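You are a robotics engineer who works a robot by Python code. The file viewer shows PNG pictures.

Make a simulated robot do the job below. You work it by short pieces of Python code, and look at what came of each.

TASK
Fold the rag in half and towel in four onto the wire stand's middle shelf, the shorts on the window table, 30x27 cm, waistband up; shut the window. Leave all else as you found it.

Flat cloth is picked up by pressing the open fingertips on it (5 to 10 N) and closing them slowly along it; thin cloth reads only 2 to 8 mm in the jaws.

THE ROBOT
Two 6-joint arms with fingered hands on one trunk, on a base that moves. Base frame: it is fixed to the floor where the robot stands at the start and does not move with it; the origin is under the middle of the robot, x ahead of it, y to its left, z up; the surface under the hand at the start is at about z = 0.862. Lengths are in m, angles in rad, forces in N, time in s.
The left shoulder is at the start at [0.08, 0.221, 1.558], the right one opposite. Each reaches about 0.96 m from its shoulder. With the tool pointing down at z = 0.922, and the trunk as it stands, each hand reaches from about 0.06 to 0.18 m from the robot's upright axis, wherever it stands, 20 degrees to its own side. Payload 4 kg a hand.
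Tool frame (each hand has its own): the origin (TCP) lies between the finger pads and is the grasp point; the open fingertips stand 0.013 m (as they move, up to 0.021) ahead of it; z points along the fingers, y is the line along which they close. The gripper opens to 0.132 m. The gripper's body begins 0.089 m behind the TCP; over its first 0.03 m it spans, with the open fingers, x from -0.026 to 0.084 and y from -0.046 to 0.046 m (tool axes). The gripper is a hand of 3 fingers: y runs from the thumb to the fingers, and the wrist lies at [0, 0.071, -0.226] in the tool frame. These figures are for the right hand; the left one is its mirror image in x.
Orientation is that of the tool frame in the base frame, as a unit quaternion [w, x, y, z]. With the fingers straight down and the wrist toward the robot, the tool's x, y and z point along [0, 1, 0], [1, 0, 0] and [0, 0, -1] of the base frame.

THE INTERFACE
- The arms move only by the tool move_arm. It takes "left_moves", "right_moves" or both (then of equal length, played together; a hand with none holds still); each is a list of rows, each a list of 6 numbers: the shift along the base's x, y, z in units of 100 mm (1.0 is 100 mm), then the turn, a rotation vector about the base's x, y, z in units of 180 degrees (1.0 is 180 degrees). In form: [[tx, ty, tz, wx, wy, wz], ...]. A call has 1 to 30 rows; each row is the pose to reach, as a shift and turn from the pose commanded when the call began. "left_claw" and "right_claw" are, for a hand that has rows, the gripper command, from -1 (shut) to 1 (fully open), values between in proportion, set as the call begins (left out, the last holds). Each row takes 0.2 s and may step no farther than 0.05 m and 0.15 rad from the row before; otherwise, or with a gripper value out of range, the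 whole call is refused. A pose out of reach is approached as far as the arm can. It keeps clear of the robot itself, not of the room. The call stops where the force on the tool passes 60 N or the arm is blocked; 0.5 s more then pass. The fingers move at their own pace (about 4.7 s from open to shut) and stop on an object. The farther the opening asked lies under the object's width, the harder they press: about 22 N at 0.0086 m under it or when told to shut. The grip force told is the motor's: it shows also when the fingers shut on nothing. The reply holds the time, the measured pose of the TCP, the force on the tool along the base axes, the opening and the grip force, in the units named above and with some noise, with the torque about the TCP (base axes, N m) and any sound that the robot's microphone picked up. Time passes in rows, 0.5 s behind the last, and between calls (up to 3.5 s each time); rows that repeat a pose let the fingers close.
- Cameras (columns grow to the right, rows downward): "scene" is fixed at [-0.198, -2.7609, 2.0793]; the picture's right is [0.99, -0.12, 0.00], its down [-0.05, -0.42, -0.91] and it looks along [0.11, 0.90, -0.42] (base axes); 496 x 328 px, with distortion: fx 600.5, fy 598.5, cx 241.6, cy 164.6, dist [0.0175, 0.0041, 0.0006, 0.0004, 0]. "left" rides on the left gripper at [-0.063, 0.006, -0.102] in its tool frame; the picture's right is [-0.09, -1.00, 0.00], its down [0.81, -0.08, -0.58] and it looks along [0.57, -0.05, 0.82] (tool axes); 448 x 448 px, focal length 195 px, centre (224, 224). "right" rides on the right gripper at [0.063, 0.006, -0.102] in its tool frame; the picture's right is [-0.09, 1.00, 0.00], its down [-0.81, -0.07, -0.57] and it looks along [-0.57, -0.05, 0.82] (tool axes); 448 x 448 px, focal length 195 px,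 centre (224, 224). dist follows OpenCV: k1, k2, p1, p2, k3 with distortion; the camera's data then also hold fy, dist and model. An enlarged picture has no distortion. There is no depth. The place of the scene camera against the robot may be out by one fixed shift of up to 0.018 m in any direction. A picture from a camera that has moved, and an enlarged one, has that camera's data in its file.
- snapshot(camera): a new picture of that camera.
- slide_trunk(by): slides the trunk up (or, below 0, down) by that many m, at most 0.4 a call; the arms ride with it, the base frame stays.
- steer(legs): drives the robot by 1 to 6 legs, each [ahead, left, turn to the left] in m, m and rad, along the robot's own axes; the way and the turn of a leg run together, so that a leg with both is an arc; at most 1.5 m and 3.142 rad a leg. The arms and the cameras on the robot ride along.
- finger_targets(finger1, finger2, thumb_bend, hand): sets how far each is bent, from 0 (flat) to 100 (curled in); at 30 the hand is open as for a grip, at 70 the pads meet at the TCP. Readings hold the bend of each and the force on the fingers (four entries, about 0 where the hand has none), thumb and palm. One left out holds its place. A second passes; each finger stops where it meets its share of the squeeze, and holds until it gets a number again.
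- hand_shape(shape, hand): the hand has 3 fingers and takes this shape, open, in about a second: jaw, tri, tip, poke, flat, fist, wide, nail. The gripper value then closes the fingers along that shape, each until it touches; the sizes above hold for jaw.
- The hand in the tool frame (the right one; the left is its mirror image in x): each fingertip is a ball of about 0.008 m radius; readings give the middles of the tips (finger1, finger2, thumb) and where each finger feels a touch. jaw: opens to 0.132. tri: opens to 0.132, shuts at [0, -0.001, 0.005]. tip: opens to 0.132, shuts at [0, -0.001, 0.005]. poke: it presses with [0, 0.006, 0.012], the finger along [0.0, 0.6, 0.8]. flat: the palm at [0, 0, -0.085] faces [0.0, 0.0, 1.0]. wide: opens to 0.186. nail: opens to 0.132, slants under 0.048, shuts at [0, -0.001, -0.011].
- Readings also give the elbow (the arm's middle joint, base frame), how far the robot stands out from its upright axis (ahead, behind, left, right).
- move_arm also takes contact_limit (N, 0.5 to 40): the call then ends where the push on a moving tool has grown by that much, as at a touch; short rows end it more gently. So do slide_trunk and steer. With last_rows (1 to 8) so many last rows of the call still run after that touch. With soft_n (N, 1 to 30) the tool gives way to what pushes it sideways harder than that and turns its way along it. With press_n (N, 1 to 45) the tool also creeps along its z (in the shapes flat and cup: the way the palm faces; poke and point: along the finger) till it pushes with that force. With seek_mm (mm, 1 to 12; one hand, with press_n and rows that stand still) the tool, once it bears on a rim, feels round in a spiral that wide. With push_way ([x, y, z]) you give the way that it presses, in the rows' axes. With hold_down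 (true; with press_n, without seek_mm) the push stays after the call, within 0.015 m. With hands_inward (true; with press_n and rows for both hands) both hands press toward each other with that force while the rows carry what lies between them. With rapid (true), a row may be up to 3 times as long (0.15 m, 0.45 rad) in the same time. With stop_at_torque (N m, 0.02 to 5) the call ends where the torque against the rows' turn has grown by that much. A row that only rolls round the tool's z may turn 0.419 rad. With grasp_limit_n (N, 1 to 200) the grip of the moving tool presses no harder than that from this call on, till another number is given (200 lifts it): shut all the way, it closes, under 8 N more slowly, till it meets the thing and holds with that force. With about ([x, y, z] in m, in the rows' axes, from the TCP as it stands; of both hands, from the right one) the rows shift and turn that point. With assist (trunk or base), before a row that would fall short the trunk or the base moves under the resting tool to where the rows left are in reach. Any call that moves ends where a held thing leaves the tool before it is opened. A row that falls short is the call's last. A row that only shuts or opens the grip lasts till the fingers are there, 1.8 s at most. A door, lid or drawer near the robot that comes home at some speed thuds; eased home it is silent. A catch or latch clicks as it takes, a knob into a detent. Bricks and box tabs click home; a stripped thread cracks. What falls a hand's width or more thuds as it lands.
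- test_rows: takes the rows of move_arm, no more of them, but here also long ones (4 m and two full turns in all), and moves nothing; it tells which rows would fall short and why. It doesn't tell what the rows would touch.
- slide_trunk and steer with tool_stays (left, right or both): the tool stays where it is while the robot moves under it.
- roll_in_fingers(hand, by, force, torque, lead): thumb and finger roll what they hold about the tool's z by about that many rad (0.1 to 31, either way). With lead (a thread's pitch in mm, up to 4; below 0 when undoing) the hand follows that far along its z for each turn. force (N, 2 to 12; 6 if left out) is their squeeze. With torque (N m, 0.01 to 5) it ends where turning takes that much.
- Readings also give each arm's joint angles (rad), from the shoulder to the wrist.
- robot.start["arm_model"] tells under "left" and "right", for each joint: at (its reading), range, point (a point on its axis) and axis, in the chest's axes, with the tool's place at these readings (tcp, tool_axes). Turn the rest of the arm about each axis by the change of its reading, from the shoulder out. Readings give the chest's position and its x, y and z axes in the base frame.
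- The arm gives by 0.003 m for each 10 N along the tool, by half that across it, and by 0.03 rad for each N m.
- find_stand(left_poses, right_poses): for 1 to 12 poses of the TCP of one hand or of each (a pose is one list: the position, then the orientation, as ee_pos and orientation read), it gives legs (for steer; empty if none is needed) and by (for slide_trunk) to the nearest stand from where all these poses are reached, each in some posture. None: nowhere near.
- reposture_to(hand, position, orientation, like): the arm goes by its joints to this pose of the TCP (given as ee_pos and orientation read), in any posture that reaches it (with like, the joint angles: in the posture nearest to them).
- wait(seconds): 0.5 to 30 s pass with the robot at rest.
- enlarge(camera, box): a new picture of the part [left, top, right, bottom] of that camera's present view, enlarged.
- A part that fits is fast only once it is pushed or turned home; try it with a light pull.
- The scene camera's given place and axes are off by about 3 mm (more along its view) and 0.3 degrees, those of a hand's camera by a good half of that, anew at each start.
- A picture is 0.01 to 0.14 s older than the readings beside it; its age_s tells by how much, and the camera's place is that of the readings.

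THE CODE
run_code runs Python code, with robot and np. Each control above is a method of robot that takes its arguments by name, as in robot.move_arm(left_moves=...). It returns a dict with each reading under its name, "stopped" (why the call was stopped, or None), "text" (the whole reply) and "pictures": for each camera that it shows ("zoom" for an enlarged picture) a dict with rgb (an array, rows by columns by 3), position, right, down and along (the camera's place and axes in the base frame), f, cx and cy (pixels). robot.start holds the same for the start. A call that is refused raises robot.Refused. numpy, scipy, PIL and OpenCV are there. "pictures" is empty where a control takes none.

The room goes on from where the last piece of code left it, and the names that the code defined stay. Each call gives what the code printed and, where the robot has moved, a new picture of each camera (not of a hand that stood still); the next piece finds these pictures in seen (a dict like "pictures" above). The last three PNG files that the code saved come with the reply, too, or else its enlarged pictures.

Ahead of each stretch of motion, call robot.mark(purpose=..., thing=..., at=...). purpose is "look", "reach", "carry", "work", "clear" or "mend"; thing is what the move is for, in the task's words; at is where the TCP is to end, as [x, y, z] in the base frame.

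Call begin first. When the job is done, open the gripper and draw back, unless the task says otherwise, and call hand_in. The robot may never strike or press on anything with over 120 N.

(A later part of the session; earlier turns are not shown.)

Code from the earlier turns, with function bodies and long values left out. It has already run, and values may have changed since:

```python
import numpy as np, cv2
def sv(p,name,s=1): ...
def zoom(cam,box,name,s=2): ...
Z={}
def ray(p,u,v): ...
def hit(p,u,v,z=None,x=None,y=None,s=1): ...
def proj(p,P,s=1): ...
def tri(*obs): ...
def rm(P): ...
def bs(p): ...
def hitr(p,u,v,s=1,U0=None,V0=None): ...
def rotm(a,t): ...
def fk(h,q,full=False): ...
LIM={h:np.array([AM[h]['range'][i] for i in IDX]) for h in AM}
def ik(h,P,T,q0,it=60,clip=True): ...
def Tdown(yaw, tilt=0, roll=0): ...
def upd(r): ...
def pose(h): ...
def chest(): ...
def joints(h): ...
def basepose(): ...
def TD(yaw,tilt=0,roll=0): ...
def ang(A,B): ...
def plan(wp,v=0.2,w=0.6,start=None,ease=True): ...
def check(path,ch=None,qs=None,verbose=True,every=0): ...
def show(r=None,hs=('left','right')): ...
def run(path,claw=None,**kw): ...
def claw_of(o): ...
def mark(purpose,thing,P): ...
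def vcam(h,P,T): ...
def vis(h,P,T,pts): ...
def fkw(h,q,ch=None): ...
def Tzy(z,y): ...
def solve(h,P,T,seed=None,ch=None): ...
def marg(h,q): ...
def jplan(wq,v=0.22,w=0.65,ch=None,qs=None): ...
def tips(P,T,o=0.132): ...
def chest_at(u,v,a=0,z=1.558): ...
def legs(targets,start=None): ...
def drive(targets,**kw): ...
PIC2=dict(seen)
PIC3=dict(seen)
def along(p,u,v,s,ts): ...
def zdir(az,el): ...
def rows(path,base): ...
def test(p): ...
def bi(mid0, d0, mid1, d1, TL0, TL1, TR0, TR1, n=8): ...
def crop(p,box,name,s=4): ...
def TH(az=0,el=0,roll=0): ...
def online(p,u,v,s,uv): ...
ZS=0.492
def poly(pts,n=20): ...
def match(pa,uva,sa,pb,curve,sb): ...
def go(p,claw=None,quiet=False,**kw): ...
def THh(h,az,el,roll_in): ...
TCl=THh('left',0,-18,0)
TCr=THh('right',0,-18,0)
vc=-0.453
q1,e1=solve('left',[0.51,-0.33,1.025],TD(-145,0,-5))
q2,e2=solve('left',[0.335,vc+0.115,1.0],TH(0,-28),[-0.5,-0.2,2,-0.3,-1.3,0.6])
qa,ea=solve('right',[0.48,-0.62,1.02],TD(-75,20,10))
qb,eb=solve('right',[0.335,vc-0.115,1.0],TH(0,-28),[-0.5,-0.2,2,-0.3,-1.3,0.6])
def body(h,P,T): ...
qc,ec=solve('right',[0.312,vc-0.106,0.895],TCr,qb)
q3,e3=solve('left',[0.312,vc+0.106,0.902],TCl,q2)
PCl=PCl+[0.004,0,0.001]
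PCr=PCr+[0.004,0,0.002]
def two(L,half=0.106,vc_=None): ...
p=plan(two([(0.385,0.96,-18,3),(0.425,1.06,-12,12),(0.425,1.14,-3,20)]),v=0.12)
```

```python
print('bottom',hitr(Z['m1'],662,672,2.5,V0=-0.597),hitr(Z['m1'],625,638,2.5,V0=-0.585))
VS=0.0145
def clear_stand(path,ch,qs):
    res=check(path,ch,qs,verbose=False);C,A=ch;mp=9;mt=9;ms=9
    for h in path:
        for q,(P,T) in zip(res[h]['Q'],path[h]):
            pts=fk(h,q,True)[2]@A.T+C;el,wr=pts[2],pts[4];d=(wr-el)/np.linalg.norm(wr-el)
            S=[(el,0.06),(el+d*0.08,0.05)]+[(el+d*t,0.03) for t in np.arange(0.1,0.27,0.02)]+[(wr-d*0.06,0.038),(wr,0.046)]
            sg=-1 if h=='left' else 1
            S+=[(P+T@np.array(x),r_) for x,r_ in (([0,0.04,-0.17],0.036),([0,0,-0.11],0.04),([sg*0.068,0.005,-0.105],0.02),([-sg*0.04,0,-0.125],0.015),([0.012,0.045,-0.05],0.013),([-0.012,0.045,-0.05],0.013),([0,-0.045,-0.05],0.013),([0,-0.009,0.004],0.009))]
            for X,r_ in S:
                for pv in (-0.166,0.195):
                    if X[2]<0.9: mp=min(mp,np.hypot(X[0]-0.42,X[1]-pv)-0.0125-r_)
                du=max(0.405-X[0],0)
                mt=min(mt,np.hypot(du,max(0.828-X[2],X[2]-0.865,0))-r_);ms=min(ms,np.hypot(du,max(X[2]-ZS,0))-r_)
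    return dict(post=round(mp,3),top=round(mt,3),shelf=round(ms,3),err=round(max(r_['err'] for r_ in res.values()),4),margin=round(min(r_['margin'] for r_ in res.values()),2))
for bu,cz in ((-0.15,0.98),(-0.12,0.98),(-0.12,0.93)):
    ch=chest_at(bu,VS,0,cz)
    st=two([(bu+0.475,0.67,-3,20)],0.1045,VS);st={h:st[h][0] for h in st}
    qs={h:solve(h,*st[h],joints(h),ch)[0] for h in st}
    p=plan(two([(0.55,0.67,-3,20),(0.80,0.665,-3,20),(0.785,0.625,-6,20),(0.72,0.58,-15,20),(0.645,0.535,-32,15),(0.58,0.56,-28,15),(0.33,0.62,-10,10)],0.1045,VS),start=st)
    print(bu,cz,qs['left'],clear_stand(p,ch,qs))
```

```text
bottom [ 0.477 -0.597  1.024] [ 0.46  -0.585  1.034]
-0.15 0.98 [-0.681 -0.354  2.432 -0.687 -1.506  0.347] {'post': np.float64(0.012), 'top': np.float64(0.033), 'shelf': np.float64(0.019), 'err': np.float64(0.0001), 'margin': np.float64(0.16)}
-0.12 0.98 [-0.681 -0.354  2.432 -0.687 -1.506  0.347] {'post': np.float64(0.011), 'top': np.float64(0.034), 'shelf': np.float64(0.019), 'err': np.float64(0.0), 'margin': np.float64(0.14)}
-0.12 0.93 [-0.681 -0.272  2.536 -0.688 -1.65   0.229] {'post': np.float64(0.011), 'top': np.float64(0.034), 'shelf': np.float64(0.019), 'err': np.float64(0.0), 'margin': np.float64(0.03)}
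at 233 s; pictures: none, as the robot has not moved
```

```python
b=basepose()
p=plan(two([(b[0]+0.478,1.125,-3,20)],0.1045,b[1]),v=0.12)
r=go(p,quiet=True)
r=drive([(-0.15,VS,0)])
r=upd(robot.slide_trunk(by=-0.24));r=upd(robot.slide_trunk(by=-0.23));show()
Z['m1']=zoom('scene',[225,150,315,225],'a.png',2.5)
```

```text
t 235.8 stopped None base [-0.132 -0.453 -0.001] chest z 1.4481
left [ 0.346 -0.349  1.127] z [ 0.999  0.001 -0.05 ] y [ 0.047 -0.344  0.938] F [ 0.329 -2.184 -0.3  ] open 0.0 grip 22.2 ff [0.0, 0.0, 0.0, 0.0, 0.0, 0.0] q [-0.681 -0.375  2.41  -0.691 -1.47   0.374]
right [ 0.346 -0.559  1.126] z [ 0.999 -0.003 -0.051] y [0.049 0.341 0.939] F [3.682 3.887 1.3  ] open 0.0 grip 22.0 ff [0.0, 0.0, 0.0, 0.0, 0.0, 0.1] q [-0.695 -0.37   2.403 -0.698 -1.48   0.387]
t 246.8 stopped None base [-0.15   0.01   0.001] chest z 0.9783
left [0.328 0.116 0.657] z [ 0.999 -0.    -0.052] y [ 0.049 -0.344  0.938] F [-0.127 -1.164 -0.1  ] open 0.0 grip 21.6 ff [0.0, 0.0, 0.1, 0.0, 0.0, 0.0] q [-0.681 -0.375  2.41  -0.691 -1.473  0.374]
right [ 0.327 -0.093  0.656] z [ 0.999 -0.005 -0.051] y [0.05  0.339 0.939] F [3.725 2.868 1.7  ] open 0.0 grip 22.2 ff [0.0, 0.1, 0.0, 0.0, 0.0, 0.0] q [-0.698 -0.367  2.405 -0.698 -1.485  0.389]
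at 247 s; pictures: scene, right, left, a.png
```

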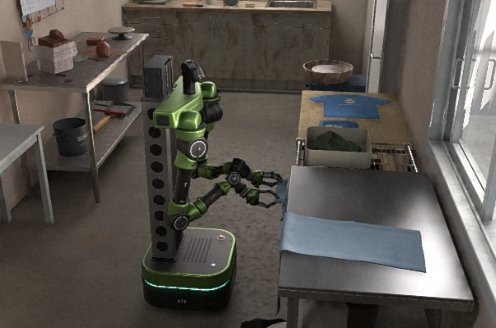

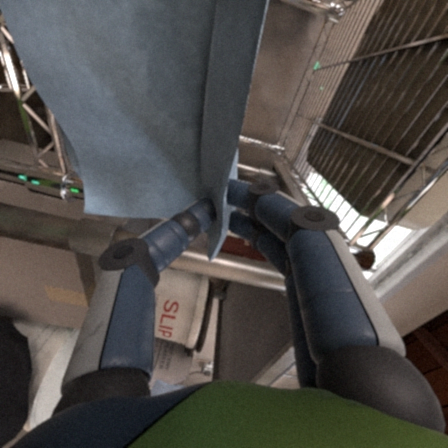

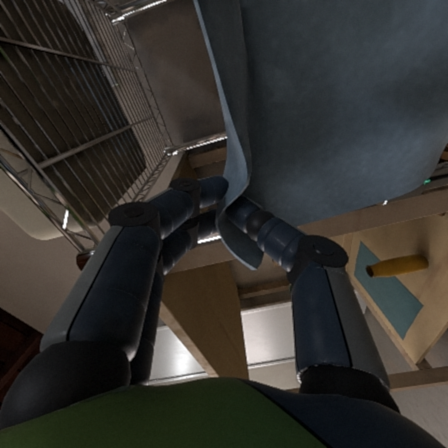

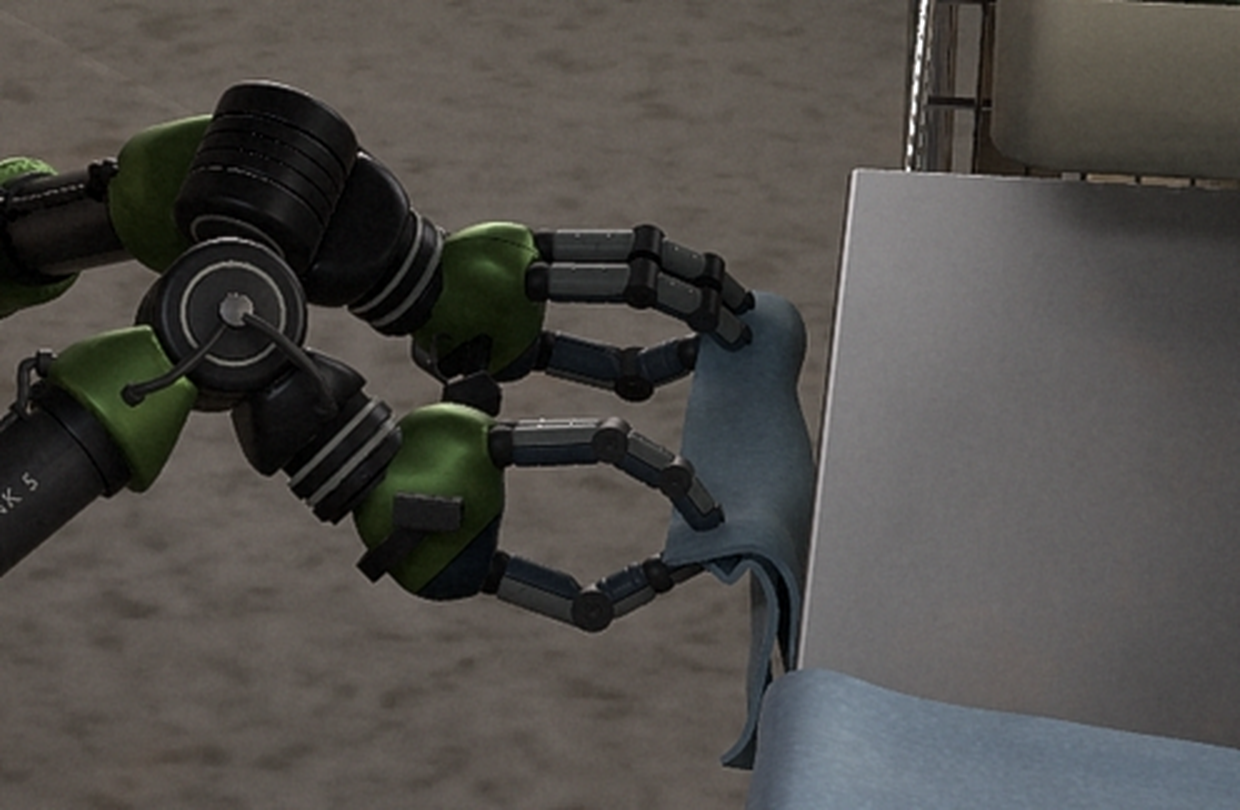

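```python
print(rm(hit(seen['right'],367,259,z=0.866)),rm(hit(seen['right'],67,187,z=0.49)),rm(hit(seen['left'],81,261,z=0.866)))
p=plan(two([(0.50,0.658,-3,20),(0.81,0.655,-3,20)],0.1045,VS),v=0.12)
print(clear_stand(p,chest(),None))
r=go(p)
sv(robot.snapshot(camera='right')['pictures']['right'],'a.png',2)
```

```text
[ 0.42  -0.165  0.866] [ 0.414 -0.163  0.49 ] [0.418 0.188 0.866]
{'post': np.float64(0.011), 'top': np.float64(0.014), 'shelf': np.float64(0.11), 'err': np.float64(0.0002), 'margin': np.float64(0.18)}
left 22 rows worst 0.0002 margin 0.18 jump 0.20 q [-0.202  1.008  0.44  -0.577 -0.729  0.324] elbow [0.26  0.162 0.812] wrist [0.588 0.095 0.733]
right 22 rows worst 0.0001 margin 0.19 jump 0.22 q [-0.218  1.036  0.384 -0.605 -0.713  0.364] elbow [ 0.263 -0.137  0.821] wrist [ 0.588 -0.066  0.733]
t 252.0 stopped None base [-0.15   0.01   0.001] chest z 0.9783
left [0.812 0.119 0.653] z [ 0.999  0.001 -0.049] y [ 0.047 -0.341  0.939] F [-0.543 -1.986 -0.4  ] open 0.0 grip 22.1 ff [0.0, 0.0, 0.0, 0.0, 0.0, 0.1] q [-0.204  0.949  0.565 -0.546 -0.778  0.283]
right [ 0.811 -0.09   0.653] z [ 0.999 -0.007 -0.05 ] y [0.05  0.341 0.939] F [3.194 3.355 1.6  ] open 0.0 grip 22.2 ff [0.1, 0.0, 0.0, 0.0, 0.0, 0.0] q [-0.22   0.969  0.531 -0.569 -0.775  0.318]
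at 253 s; pictures: scene, right, left, a.png
```

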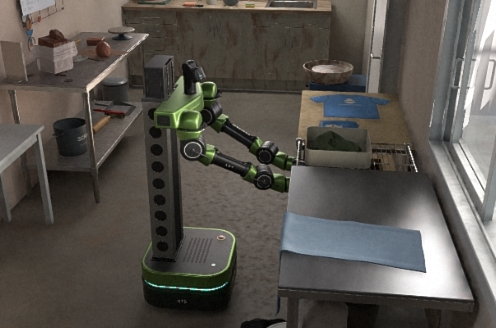

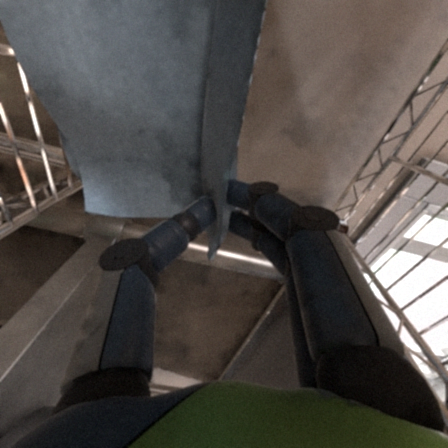

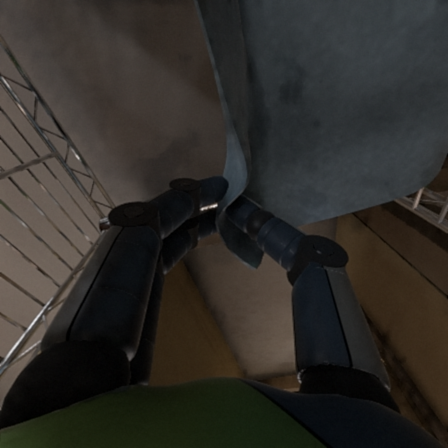

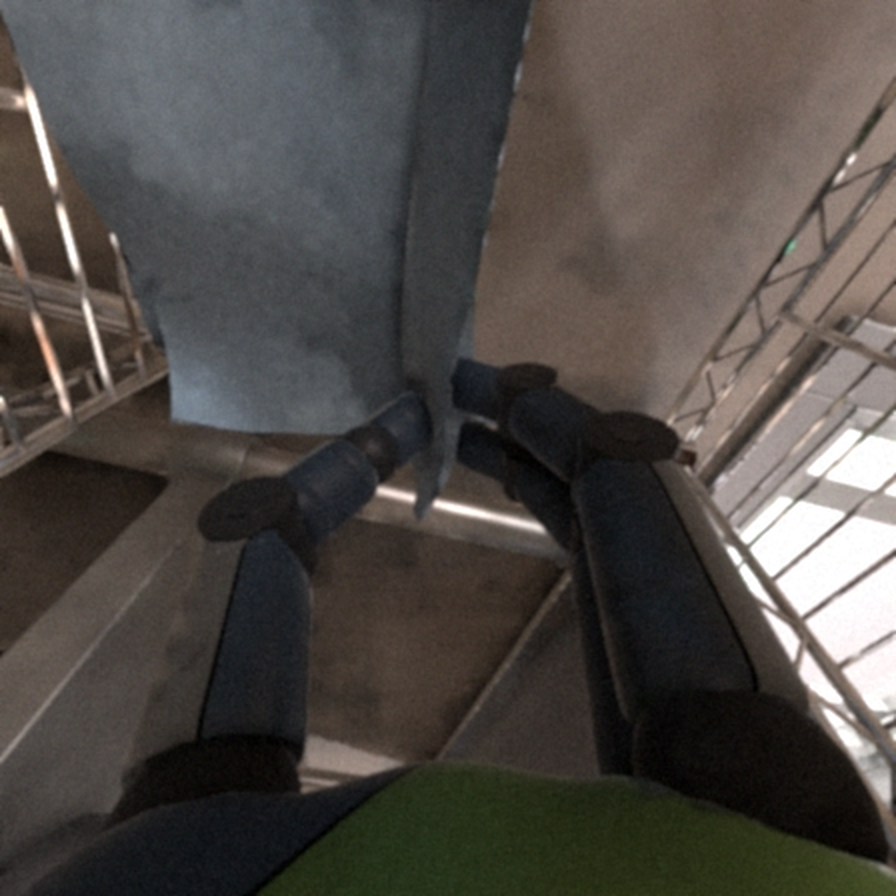

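```python
p=plan(two([(0.80,0.622,-5,20),(0.735,0.578,-16,20),(0.655,0.533,-32,16)],0.1045,VS),v=0.08,w=0.35)
print(clear_stand(p,chest(),None))
mark('carry','rag',[0.655,VS,0.533])
r=go(p)
sv(robot.snapshot(camera='right')['pictures']['right'],'a.png',2);sv(robot.snapshot(camera='left')['pictures']['left'],'b.png',2)
```

```text
{'post': np.float64(0.02), 'top': np.float64(0.019), 'shelf': np.float64(0.018), 'err': np.float64(0.0002), 'margin': np.float64(0.34)}
left 14 rows worst 0.0002 margin 0.40 jump 0.12 q [-0.226  0.586  1.165 -0.249 -1.466  0.031] elbow [0.165 0.177 0.687] wrist [0.5  0.1  0.71]
right 14 rows worst 0.0002 margin 0.34 jump 0.14 q [-0.244  0.594  1.151 -0.254 -1.465  0.048] elbow [ 0.166 -0.153  0.689] wrist [ 0.5  -0.07  0.71]
t 256.7 stopped None base [-0.15   0.01   0.001] chest z 0.9783
left [0.653 0.119 0.534] z [ 0.848  0.001 -0.53 ] y [ 0.51  -0.278  0.814] F [ 0.018 -1.334 -0.6  ] open 0.0 grip 22.4 ff [0.0, 0.1, 0.0, 0.1, 0.0, 0.1] q [-0.229  0.569  1.199 -0.253 -1.484  0.028]
right [ 0.654 -0.09   0.534] z [ 0.849  0.009 -0.529] y [0.506 0.276 0.817] F [2.337 1.807 1.   ] open 0.0 grip 22.2 ff [0.0, 0.0, 0.0, 0.1, 0.0, 0.1] q [-0.243  0.574  1.19  -0.25  -1.477  0.037]
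at 257 s; pictures: scene, right, left, a.png, b.png
```

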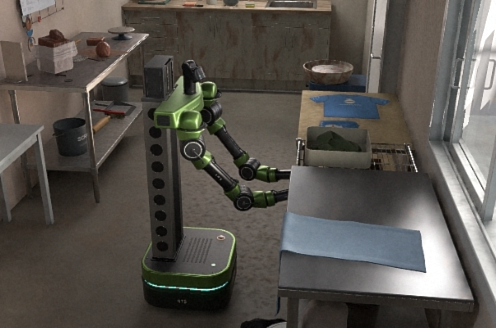

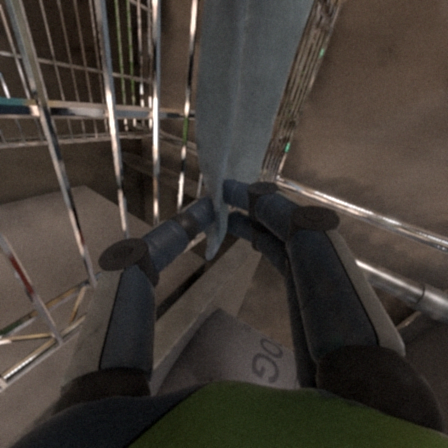

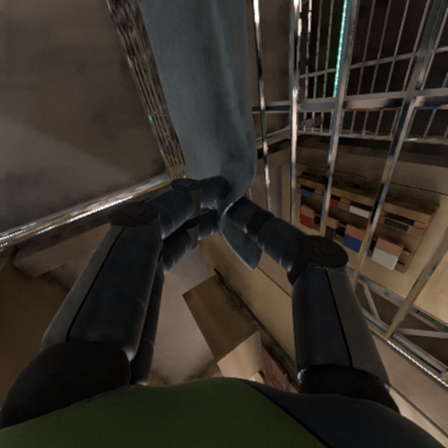

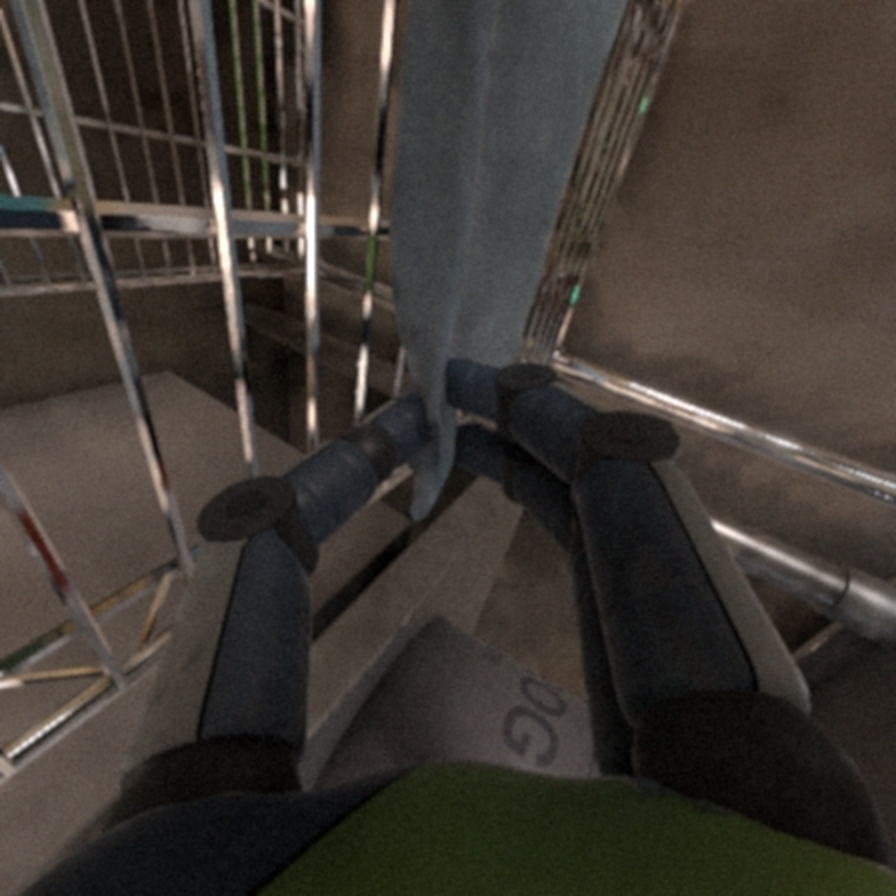

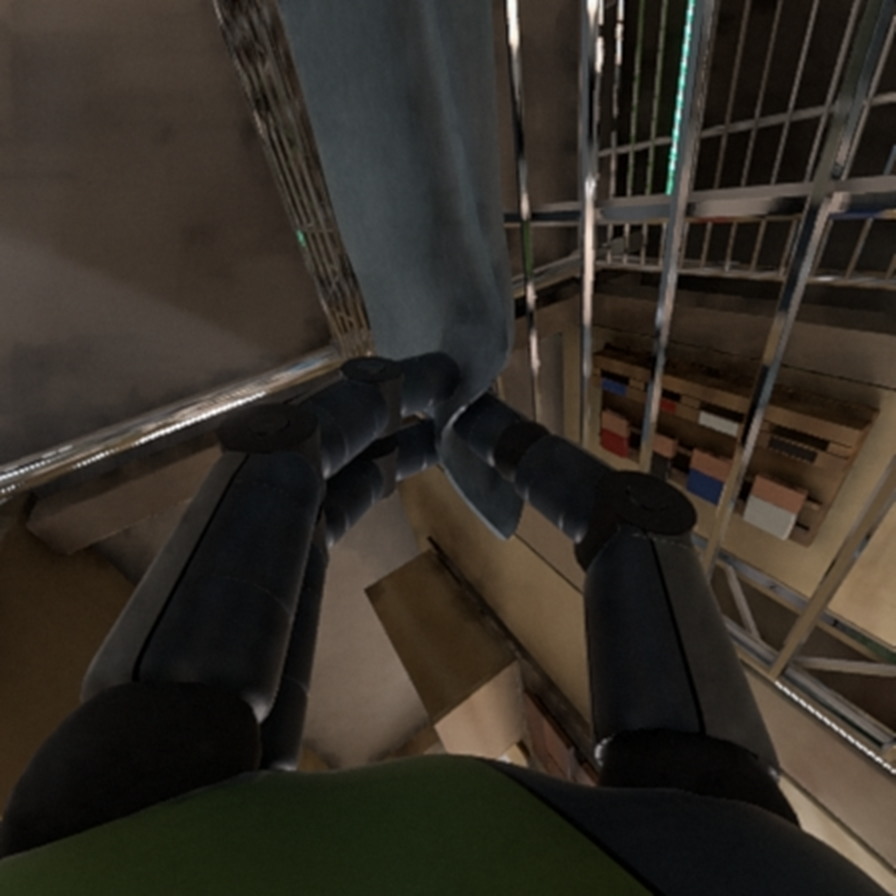

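```python
st={h:pose(h) for h in ('left','right')}
p1=plan(two([(0.648,0.534,-32,16),(0.60,0.535,-32,16)],0.1045,VS),v=0.05,ease=False)
p2=plan(two([(0.52,0.575,-24,18),(0.345,0.655,-10,18)],0.1045,VS),v=0.14,w=0.4,start={h:p1[h][-1] for h in p1})
p={h:[st[h]]*4+p1[h]+p2[h] for h in p1}
print(clear_stand(p,chest(),None))
mark('clear','rag',[0.345,VS,0.655])
r=go(p,claw={'left':claw_of(0.028),'right':claw_of(0.028)})
Z['q1']=zoom('right',[0,0,280,280],'a.png',2);Z['q2']=zoom('left',[168,0,448,280],'b.png',2)
```

```text
{'post': np.float64(0.011), 'top': np.float64(0.063), 'shelf': np.float64(0.018), 'err': np.float64(0.0002), 'margin': np.float64(0.15)}
left 22 rows worst 0.0001 margin 0.15 jump 0.12 q [-0.581 -0.275  2.418 -0.55  -1.605  0.24 ] elbow [-0.123  0.267  0.607] wrist [0.134 0.097 0.76 ]
right 22 rows worst 0.0002 margin 0.16 jump 0.12 q [-0.614 -0.259  2.405 -0.566 -1.622  0.26 ] elbow [-0.117 -0.245  0.606] wrist [ 0.134 -0.068  0.76 ]
t 262.4 stopped None base [-0.15   0.01   0.001] chest z 0.9783
left [0.345 0.12  0.655] z [ 0.985 -0.003 -0.175] y [ 0.166 -0.304  0.938] F [-0.313  0.438 -0.7  ] open 0.029 grip 0.0 ff [0.1, 0.0, 0.0, 0.1, 0.1, 0.0] q [-0.583 -0.281  2.428 -0.546 -1.606  0.243]
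right [ 0.345 -0.091  0.656] z [ 0.984 -0.    -0.18 ] y [0.171 0.314 0.934] F [3.786 0.515 1.6  ] open 0.0295 grip 0.0 ff [0.0, 0.1, 0.0, 0.0, 0.1, 0.1] q [-0.62  -0.262  2.414 -0.569 -1.635  0.257]
at 262 s; pictures: scene, right, left, a.png, b.png
```

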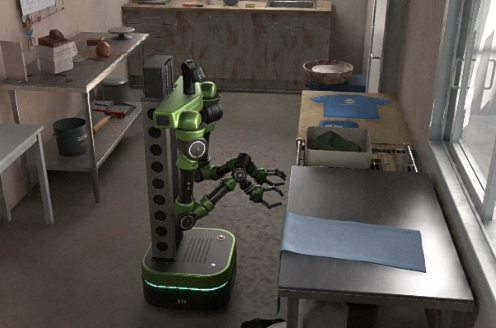

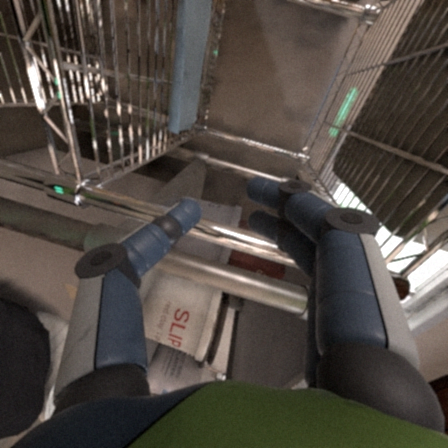

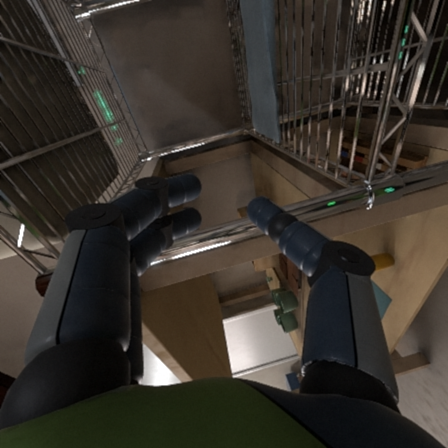

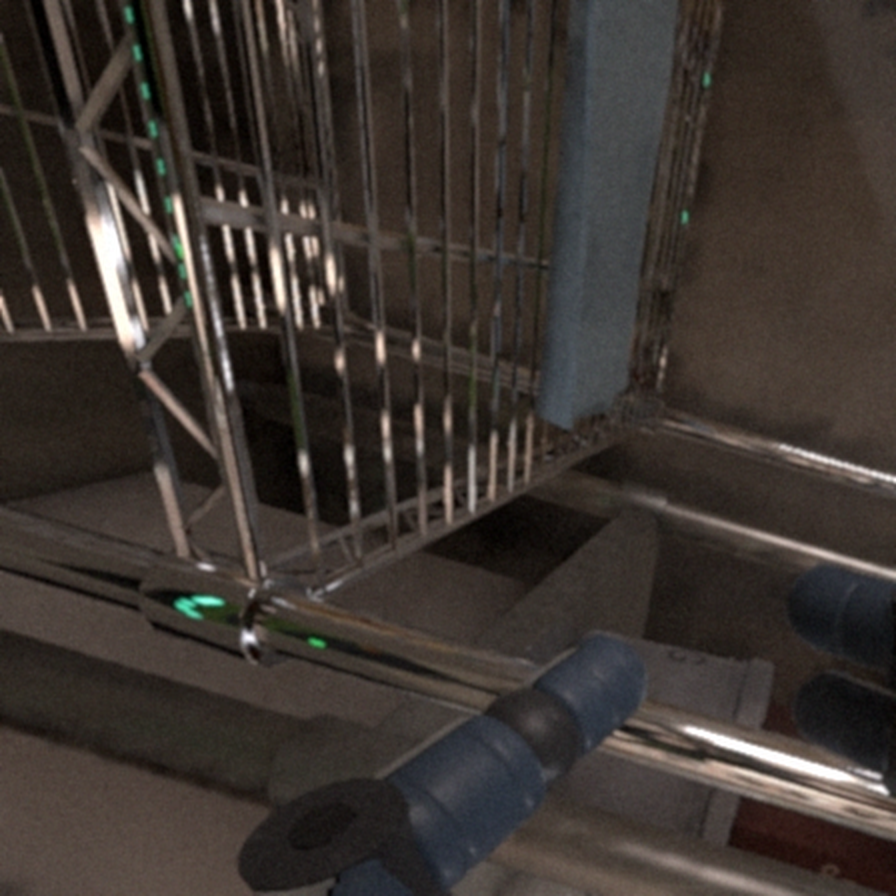

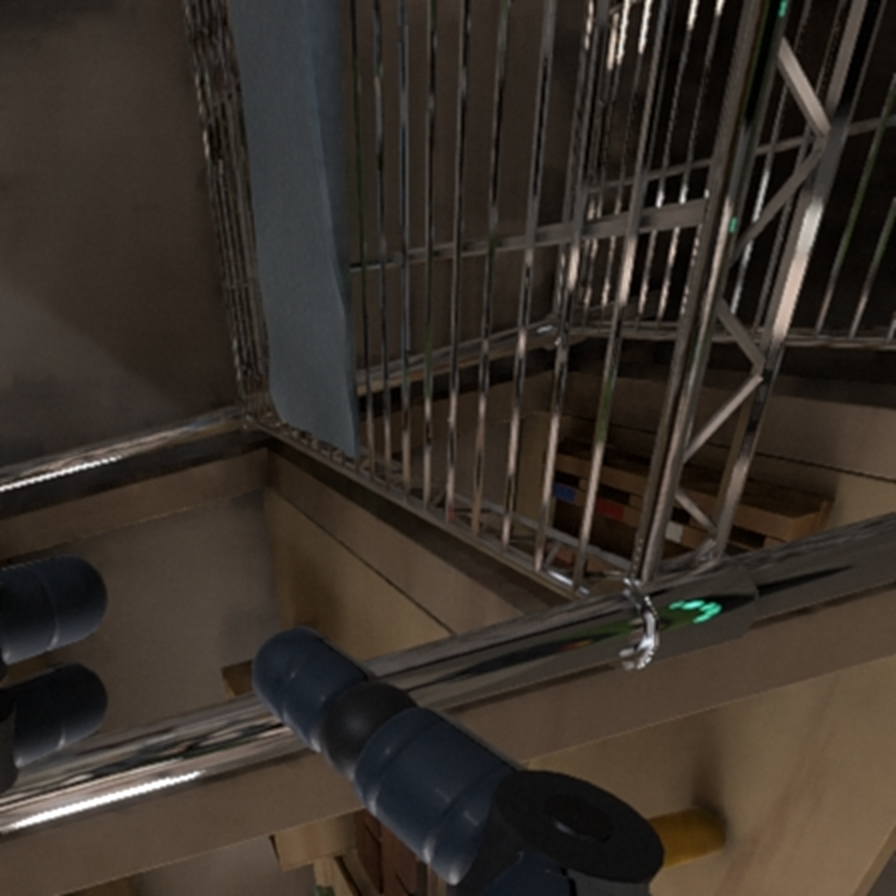

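```python
print([rm(hit(Z['q1'],*uv,z=0.498,s=2)) for uv in [(540,412),(565,5),(625,395),(680,5)]],[rm(hit(Z['q2'],*uv,z=0.498,s=2)) for uv in [(355,455),(345,10),(275,415),(230,10)]])
mark('reach','towel',[0.36,-0.80,0.62])
r=upd(robot.slide_trunk(by=0.15))
Z['q1']=zoom('right',[40,0,260,220],'a.png',2);Z['q2']=zoom('left',[188,0,408,220],'b.png',2)
show()
```

```text
[array([ 0.63 , -0.117,  0.498]), array([0.63 , 0.053, 0.498]), array([ 0.804, -0.125,  0.498]), array([0.814, 0.105, 0.498])] [array([0.641, 0.17 , 0.498]), array([ 0.625, -0.023,  0.498]), array([0.811, 0.167, 0.498]), array([ 0.803, -0.074,  0.498])]
t 264.9 stopped None base [-0.15   0.01   0.001] chest z 1.1279
left [0.345 0.119 0.805] z [ 0.985 -0.004 -0.174] y [ 0.165 -0.305  0.938] F [-0.287  0.753 -0.5  ] open 0.029 grip 0.1 ff [0.1, 0.1, 0.0, 0.1, 0.1, 0.0] q [-0.585 -0.283  2.426 -0.548 -1.604  0.244]
right [ 0.345 -0.091  0.805] z [ 0.984 -0.    -0.18 ] y [0.171 0.314 0.934] F [3.423 0.735 1.5  ] open 0.0295 grip 0.0 ff [0.1, 0.0, 0.1, 0.0, 0.0, 0.1] q [-0.62  -0.262  2.414 -0.569 -1.635  0.255]
at 265 s; pictures: scene, right, left, a.png, b.png
```

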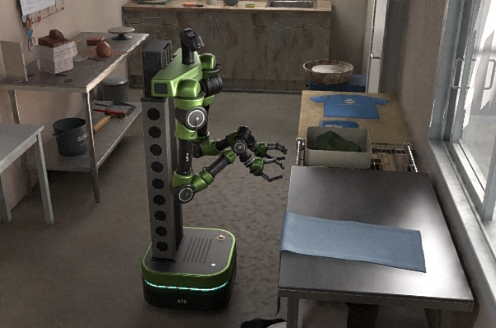

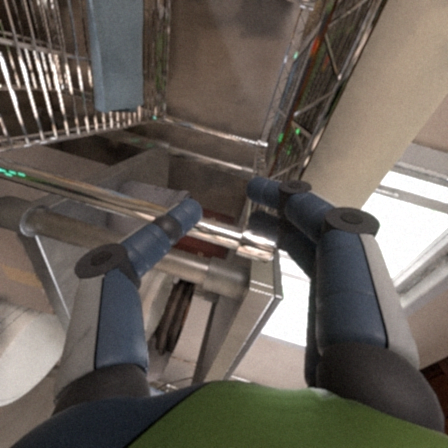

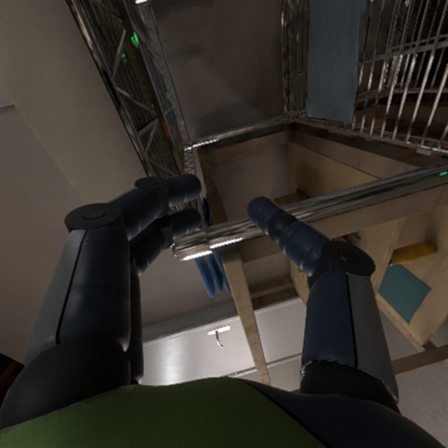

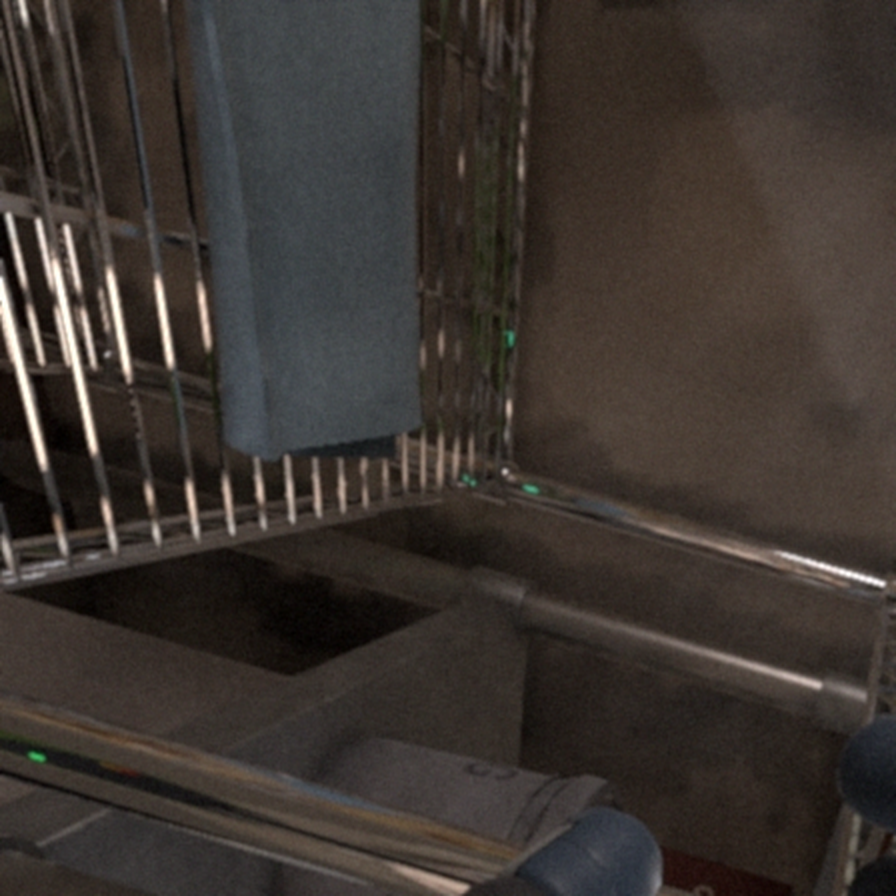

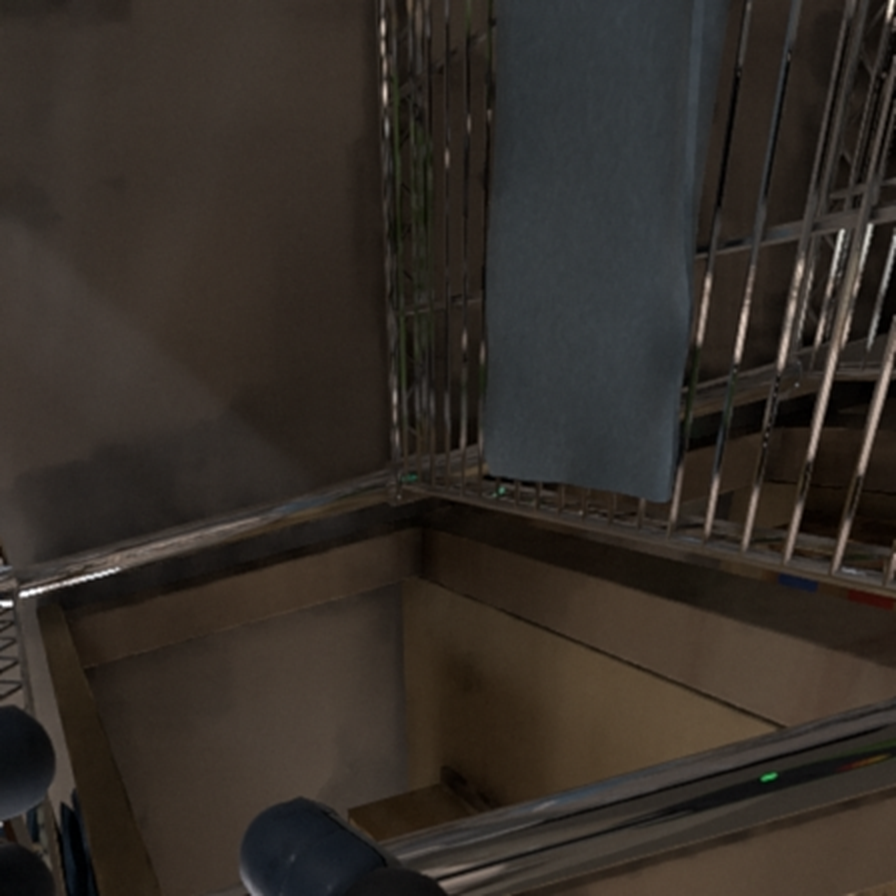

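```python
print('hang L',hitr(PIC3['left'],226,347,1,U0=0.365),'hang R',hitr(PIC3['left'],305,314,1,U0=0.37),hitr(Z['s1'],217,551,2,V0=-0.90))
print('edge',rm(hit(PIC2['left'],219,285,z=0.9)),rm(hit(PIC2['right'],261,305,z=0.9)),rm(hit(PIC2['right'],137,335,z=0.9)))
def TS(h,az,el,roll):
    # side pinch: z inward by az; roll 0: fingers up, -90: fingers toward the robot, +90: fingers away
    sg=1 if h=='right' else -1
    z=zdir(az*sg,el);up=np.array([0,0,1.]);up=up-z*(up@z);up/=np.linalg.norm(up);fw=np.cross(z,up)*sg
    return Tzy(z,up*np.cos(np.radians(roll))+fw*np.sin(np.radians(roll)))
print(TS('right',60,0,-90)[:,1],TS('left',60,0,-90)[:,1])
for cz in (1.128,1.0):
  ch=chest_at(-0.12,-0.78,0,cz)
  for az in (55,70):
    for el in (0,-15):
      for ro in (-45,-65):
        q,e=solve('right',[0.365,-0.895,0.63],TS('right',az,el,ro),[0,0,2,0.5,-1,-1.5],ch);print(cz,az,el,ro,q,round(e,4))
for cz in (1.30,1.36,1.42):
  ch=chest_at(-0.10,-0.80,0,cz)
  for P,T in (([0.675,-0.925,0.945],TD(-90,20,22)),([0.70,-0.925,0.945],TD(-90,25,15)),([0.30,-0.925,1.0],TS('right',55,-5,30)),([0.33,-0.925,1.15],TS('right',45,-5,70)),([0.55,-0.925,1.16],TS('right',45,-30,90))):
    q,e=solve('right',P,T,[0,0.4,1.5,1,-1.5,0.8],ch);print(cz,P,q,round(e,4))
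```

```text
hang L [ 0.365 -0.618  0.875] hang R [ 0.37  -0.937  0.602] [ 0.372 -0.9    0.587]
edge [ 0.387 -0.663  0.9  ] [ 0.393 -0.935  0.9  ] [ 0.393 -0.706  0.9  ]
[-0.866  0.5    0.   ] [-0.866 -0.5    0.   ]
1.128 55 0 -45 [ 0.212 -0.353  1.79   0.98  -0.691 -2.096] 0.0
1.128 55 0 -65 [ 0.187 -0.371  1.742  1.36  -0.489 -2.707] 0.0
1.128 55 -15 -45 [ 0.135 -0.354  1.958  0.482 -0.84  -1.734] 0.0001
1.128 55 -15 -65 [ 0.127 -0.388  1.925  0.64  -0.57  -2.143] 0.0
1.128 70 0 -45 [ 0.308 -0.211  1.677  1.078 -1.011 -2.306] 0.0001
1.128 70 0 -65 [ 0.305 -0.234  1.637  1.352 -0.86  -2.786] 0.0
1.128 70 -15 -45 [ 0.238 -0.227  1.857  0.705 -1.068 -2.086] 0.0
1.128 70 -15 -65 [ 0.251 -0.261  1.829  0.925 -0.867 -2.525] 0.0
1.0 55 0 -45 [ 0.212 -0.373  2.18   0.715 -0.939 -1.715] 0.0001
1.0 55 0 -65 [ 0.188 -0.415  2.149  0.848 -0.659 -2.104] 0.0
1.0 55 -15 -45 [ 0.135 -0.312  2.304  0.38  -1.193 -1.544] 0.0
1.0 55 -15 -65 [ 0.127 -0.371  2.288  0.424 -0.9   -1.856] 0.0
1.0 70 0 -45 [ 0.308 -0.221  2.06   0.921 -1.215 -1.956] 0.0001
1.0 70 0 -65 [ 0.306 -0.266  2.039  1.086 -0.99  -2.349] 0.0001
1.0 70 -15 -45 [ 0.238 -0.178  2.192  0.618 -1.372 -1.836] 0.0
1.0 70 -15 -65 [ 0.251 -0.234  2.182  0.741 -1.126 -2.19 ] 0.0
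1.3 [0.675, -0.925, 0.945] [ 0.086  0.797  1.035  1.106 -1.603  1.455] 0.0001
1.3 [0.7, -0.925, 0.945] [ 0.049  0.807  1.042  0.981 -1.519  1.415] 0.0
1.3 [0.3, -0.925, 1.0] [ 0.44  -0.267  2.408  1.068 -2.007 -0.538] 0.0296
1.3 [0.33, -0.925, 1.15] [ 0.426  0.024  2.549  1.682 -1.987  0.762] 0.0
1.3 [0.55, -0.925, 1.16] [ 0.189  0.641  1.855  1.458 -1.985  1.223] 0.0
1.36 [0.675, -0.925, 0.945] [ 0.086  0.78   0.891  1.107 -1.531  1.311] 0.0
1.36 [0.7, -0.925, 0.945] [ 0.049  0.787  0.905  0.994 -1.432  1.283] 0.0
1.36 [0.3, -0.925, 1.0] [ 0.437 -0.332  2.27   0.979 -1.986 -0.73 ] 0.0
1.36 [0.33, -0.925, 1.15] [ 0.426 -0.125  2.465  1.577 -2.001  0.507] 0.0
1.36 [0.55, -0.925, 1.16] [ 0.189  0.533  1.829  1.401 -1.966  1.077] 0.0
1.42 [0.675, -0.925, 0.945] [ 0.086  0.814  0.652  1.122 -1.44   1.126] 0.0
1.42 [0.7, -0.925, 0.945] [ 0.049  0.811  0.685  1.026 -1.328  1.114] 0.0002
1.42 [0.3, -0.925, 1.0] [ 0.437 -0.361  2.114  0.922 -1.878 -0.891] 0.0
1.42 [0.33, -0.925, 1.15] [ 0.426 -0.228  2.352  1.479 -1.992  0.271] 0.0
1.42 [0.55, -0.925, 1.16] [ 0.189  0.442  1.774  1.344 -1.937  0.924] 0.0001
at 265 s; pictures: none, as the robot has not moved
```

```python
Z['s']=zoom('scene',[0,0,496,328],'a.png',2)
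```

```text
at 265 s; pictures: a.png
```

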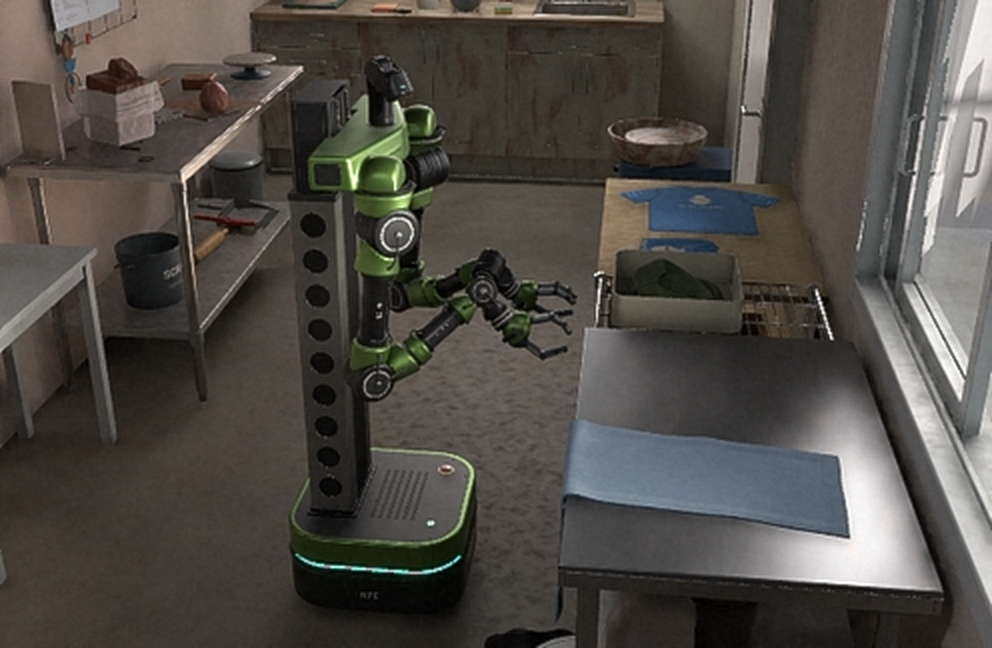

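```python
print(LIM)
show()
Z['s']=zoom('scene',[265,195,445,328],'a.png',6)
```

```text
{'left': array([[-1.867,  1.867],
       [-1.152,  2.164],
       [ 0.035,  2.566],
       [-2.862,  2.862],
       [-2.007,  2.007],
       [-3.002,  3.002]]), 'right': array([[-1.867,  1.867],
       [-1.152,  2.164],
       [ 0.035,  2.566],
       [-2.862,  2.862],
       [-2.007,  2.007],
       [-3.002,  3.002]])}
t 264.9 stopped None base [-0.15   0.01   0.001] chest z 1.1279
left [0.345 0.119 0.805] z [ 0.985 -0.004 -0.174] y [ 0.165 -0.305  0.938] F [-0.287  0.753 -0.5  ] open 0.029 grip 0.1 ff [0.1, 0.1, 0.0, 0.1, 0.1, 0.0] q [-0.585 -0.283  2.426 -0.548 -1.604  0.244]
right [ 0.345 -0.091  0.805] z [ 0.984 -0.    -0.18 ] y [0.171 0.314 0.934] F [3.423 0.735 1.5  ] open 0.0295 grip 0.0 ff [0.1, 0.0, 0.1, 0.0, 0.0, 0.1] q [-0.62  -0.262  2.414 -0.569 -1.635  0.255]
at 265 s; pictures: none, as the robot has not moved
```

```python
Z['s']=zoom('scene',[265,195,445,328],'a.png',2)
print(Z['s']['rgb'].shape)
Z['s2']=zoom('scene',[265,235,325,328],'b.png',2)
print(Z['s2']['rgb'].shape)
```

```text
(324, 496, 3)
(324, 496, 3)
at 265 s; pictures: a.png, b.png
```

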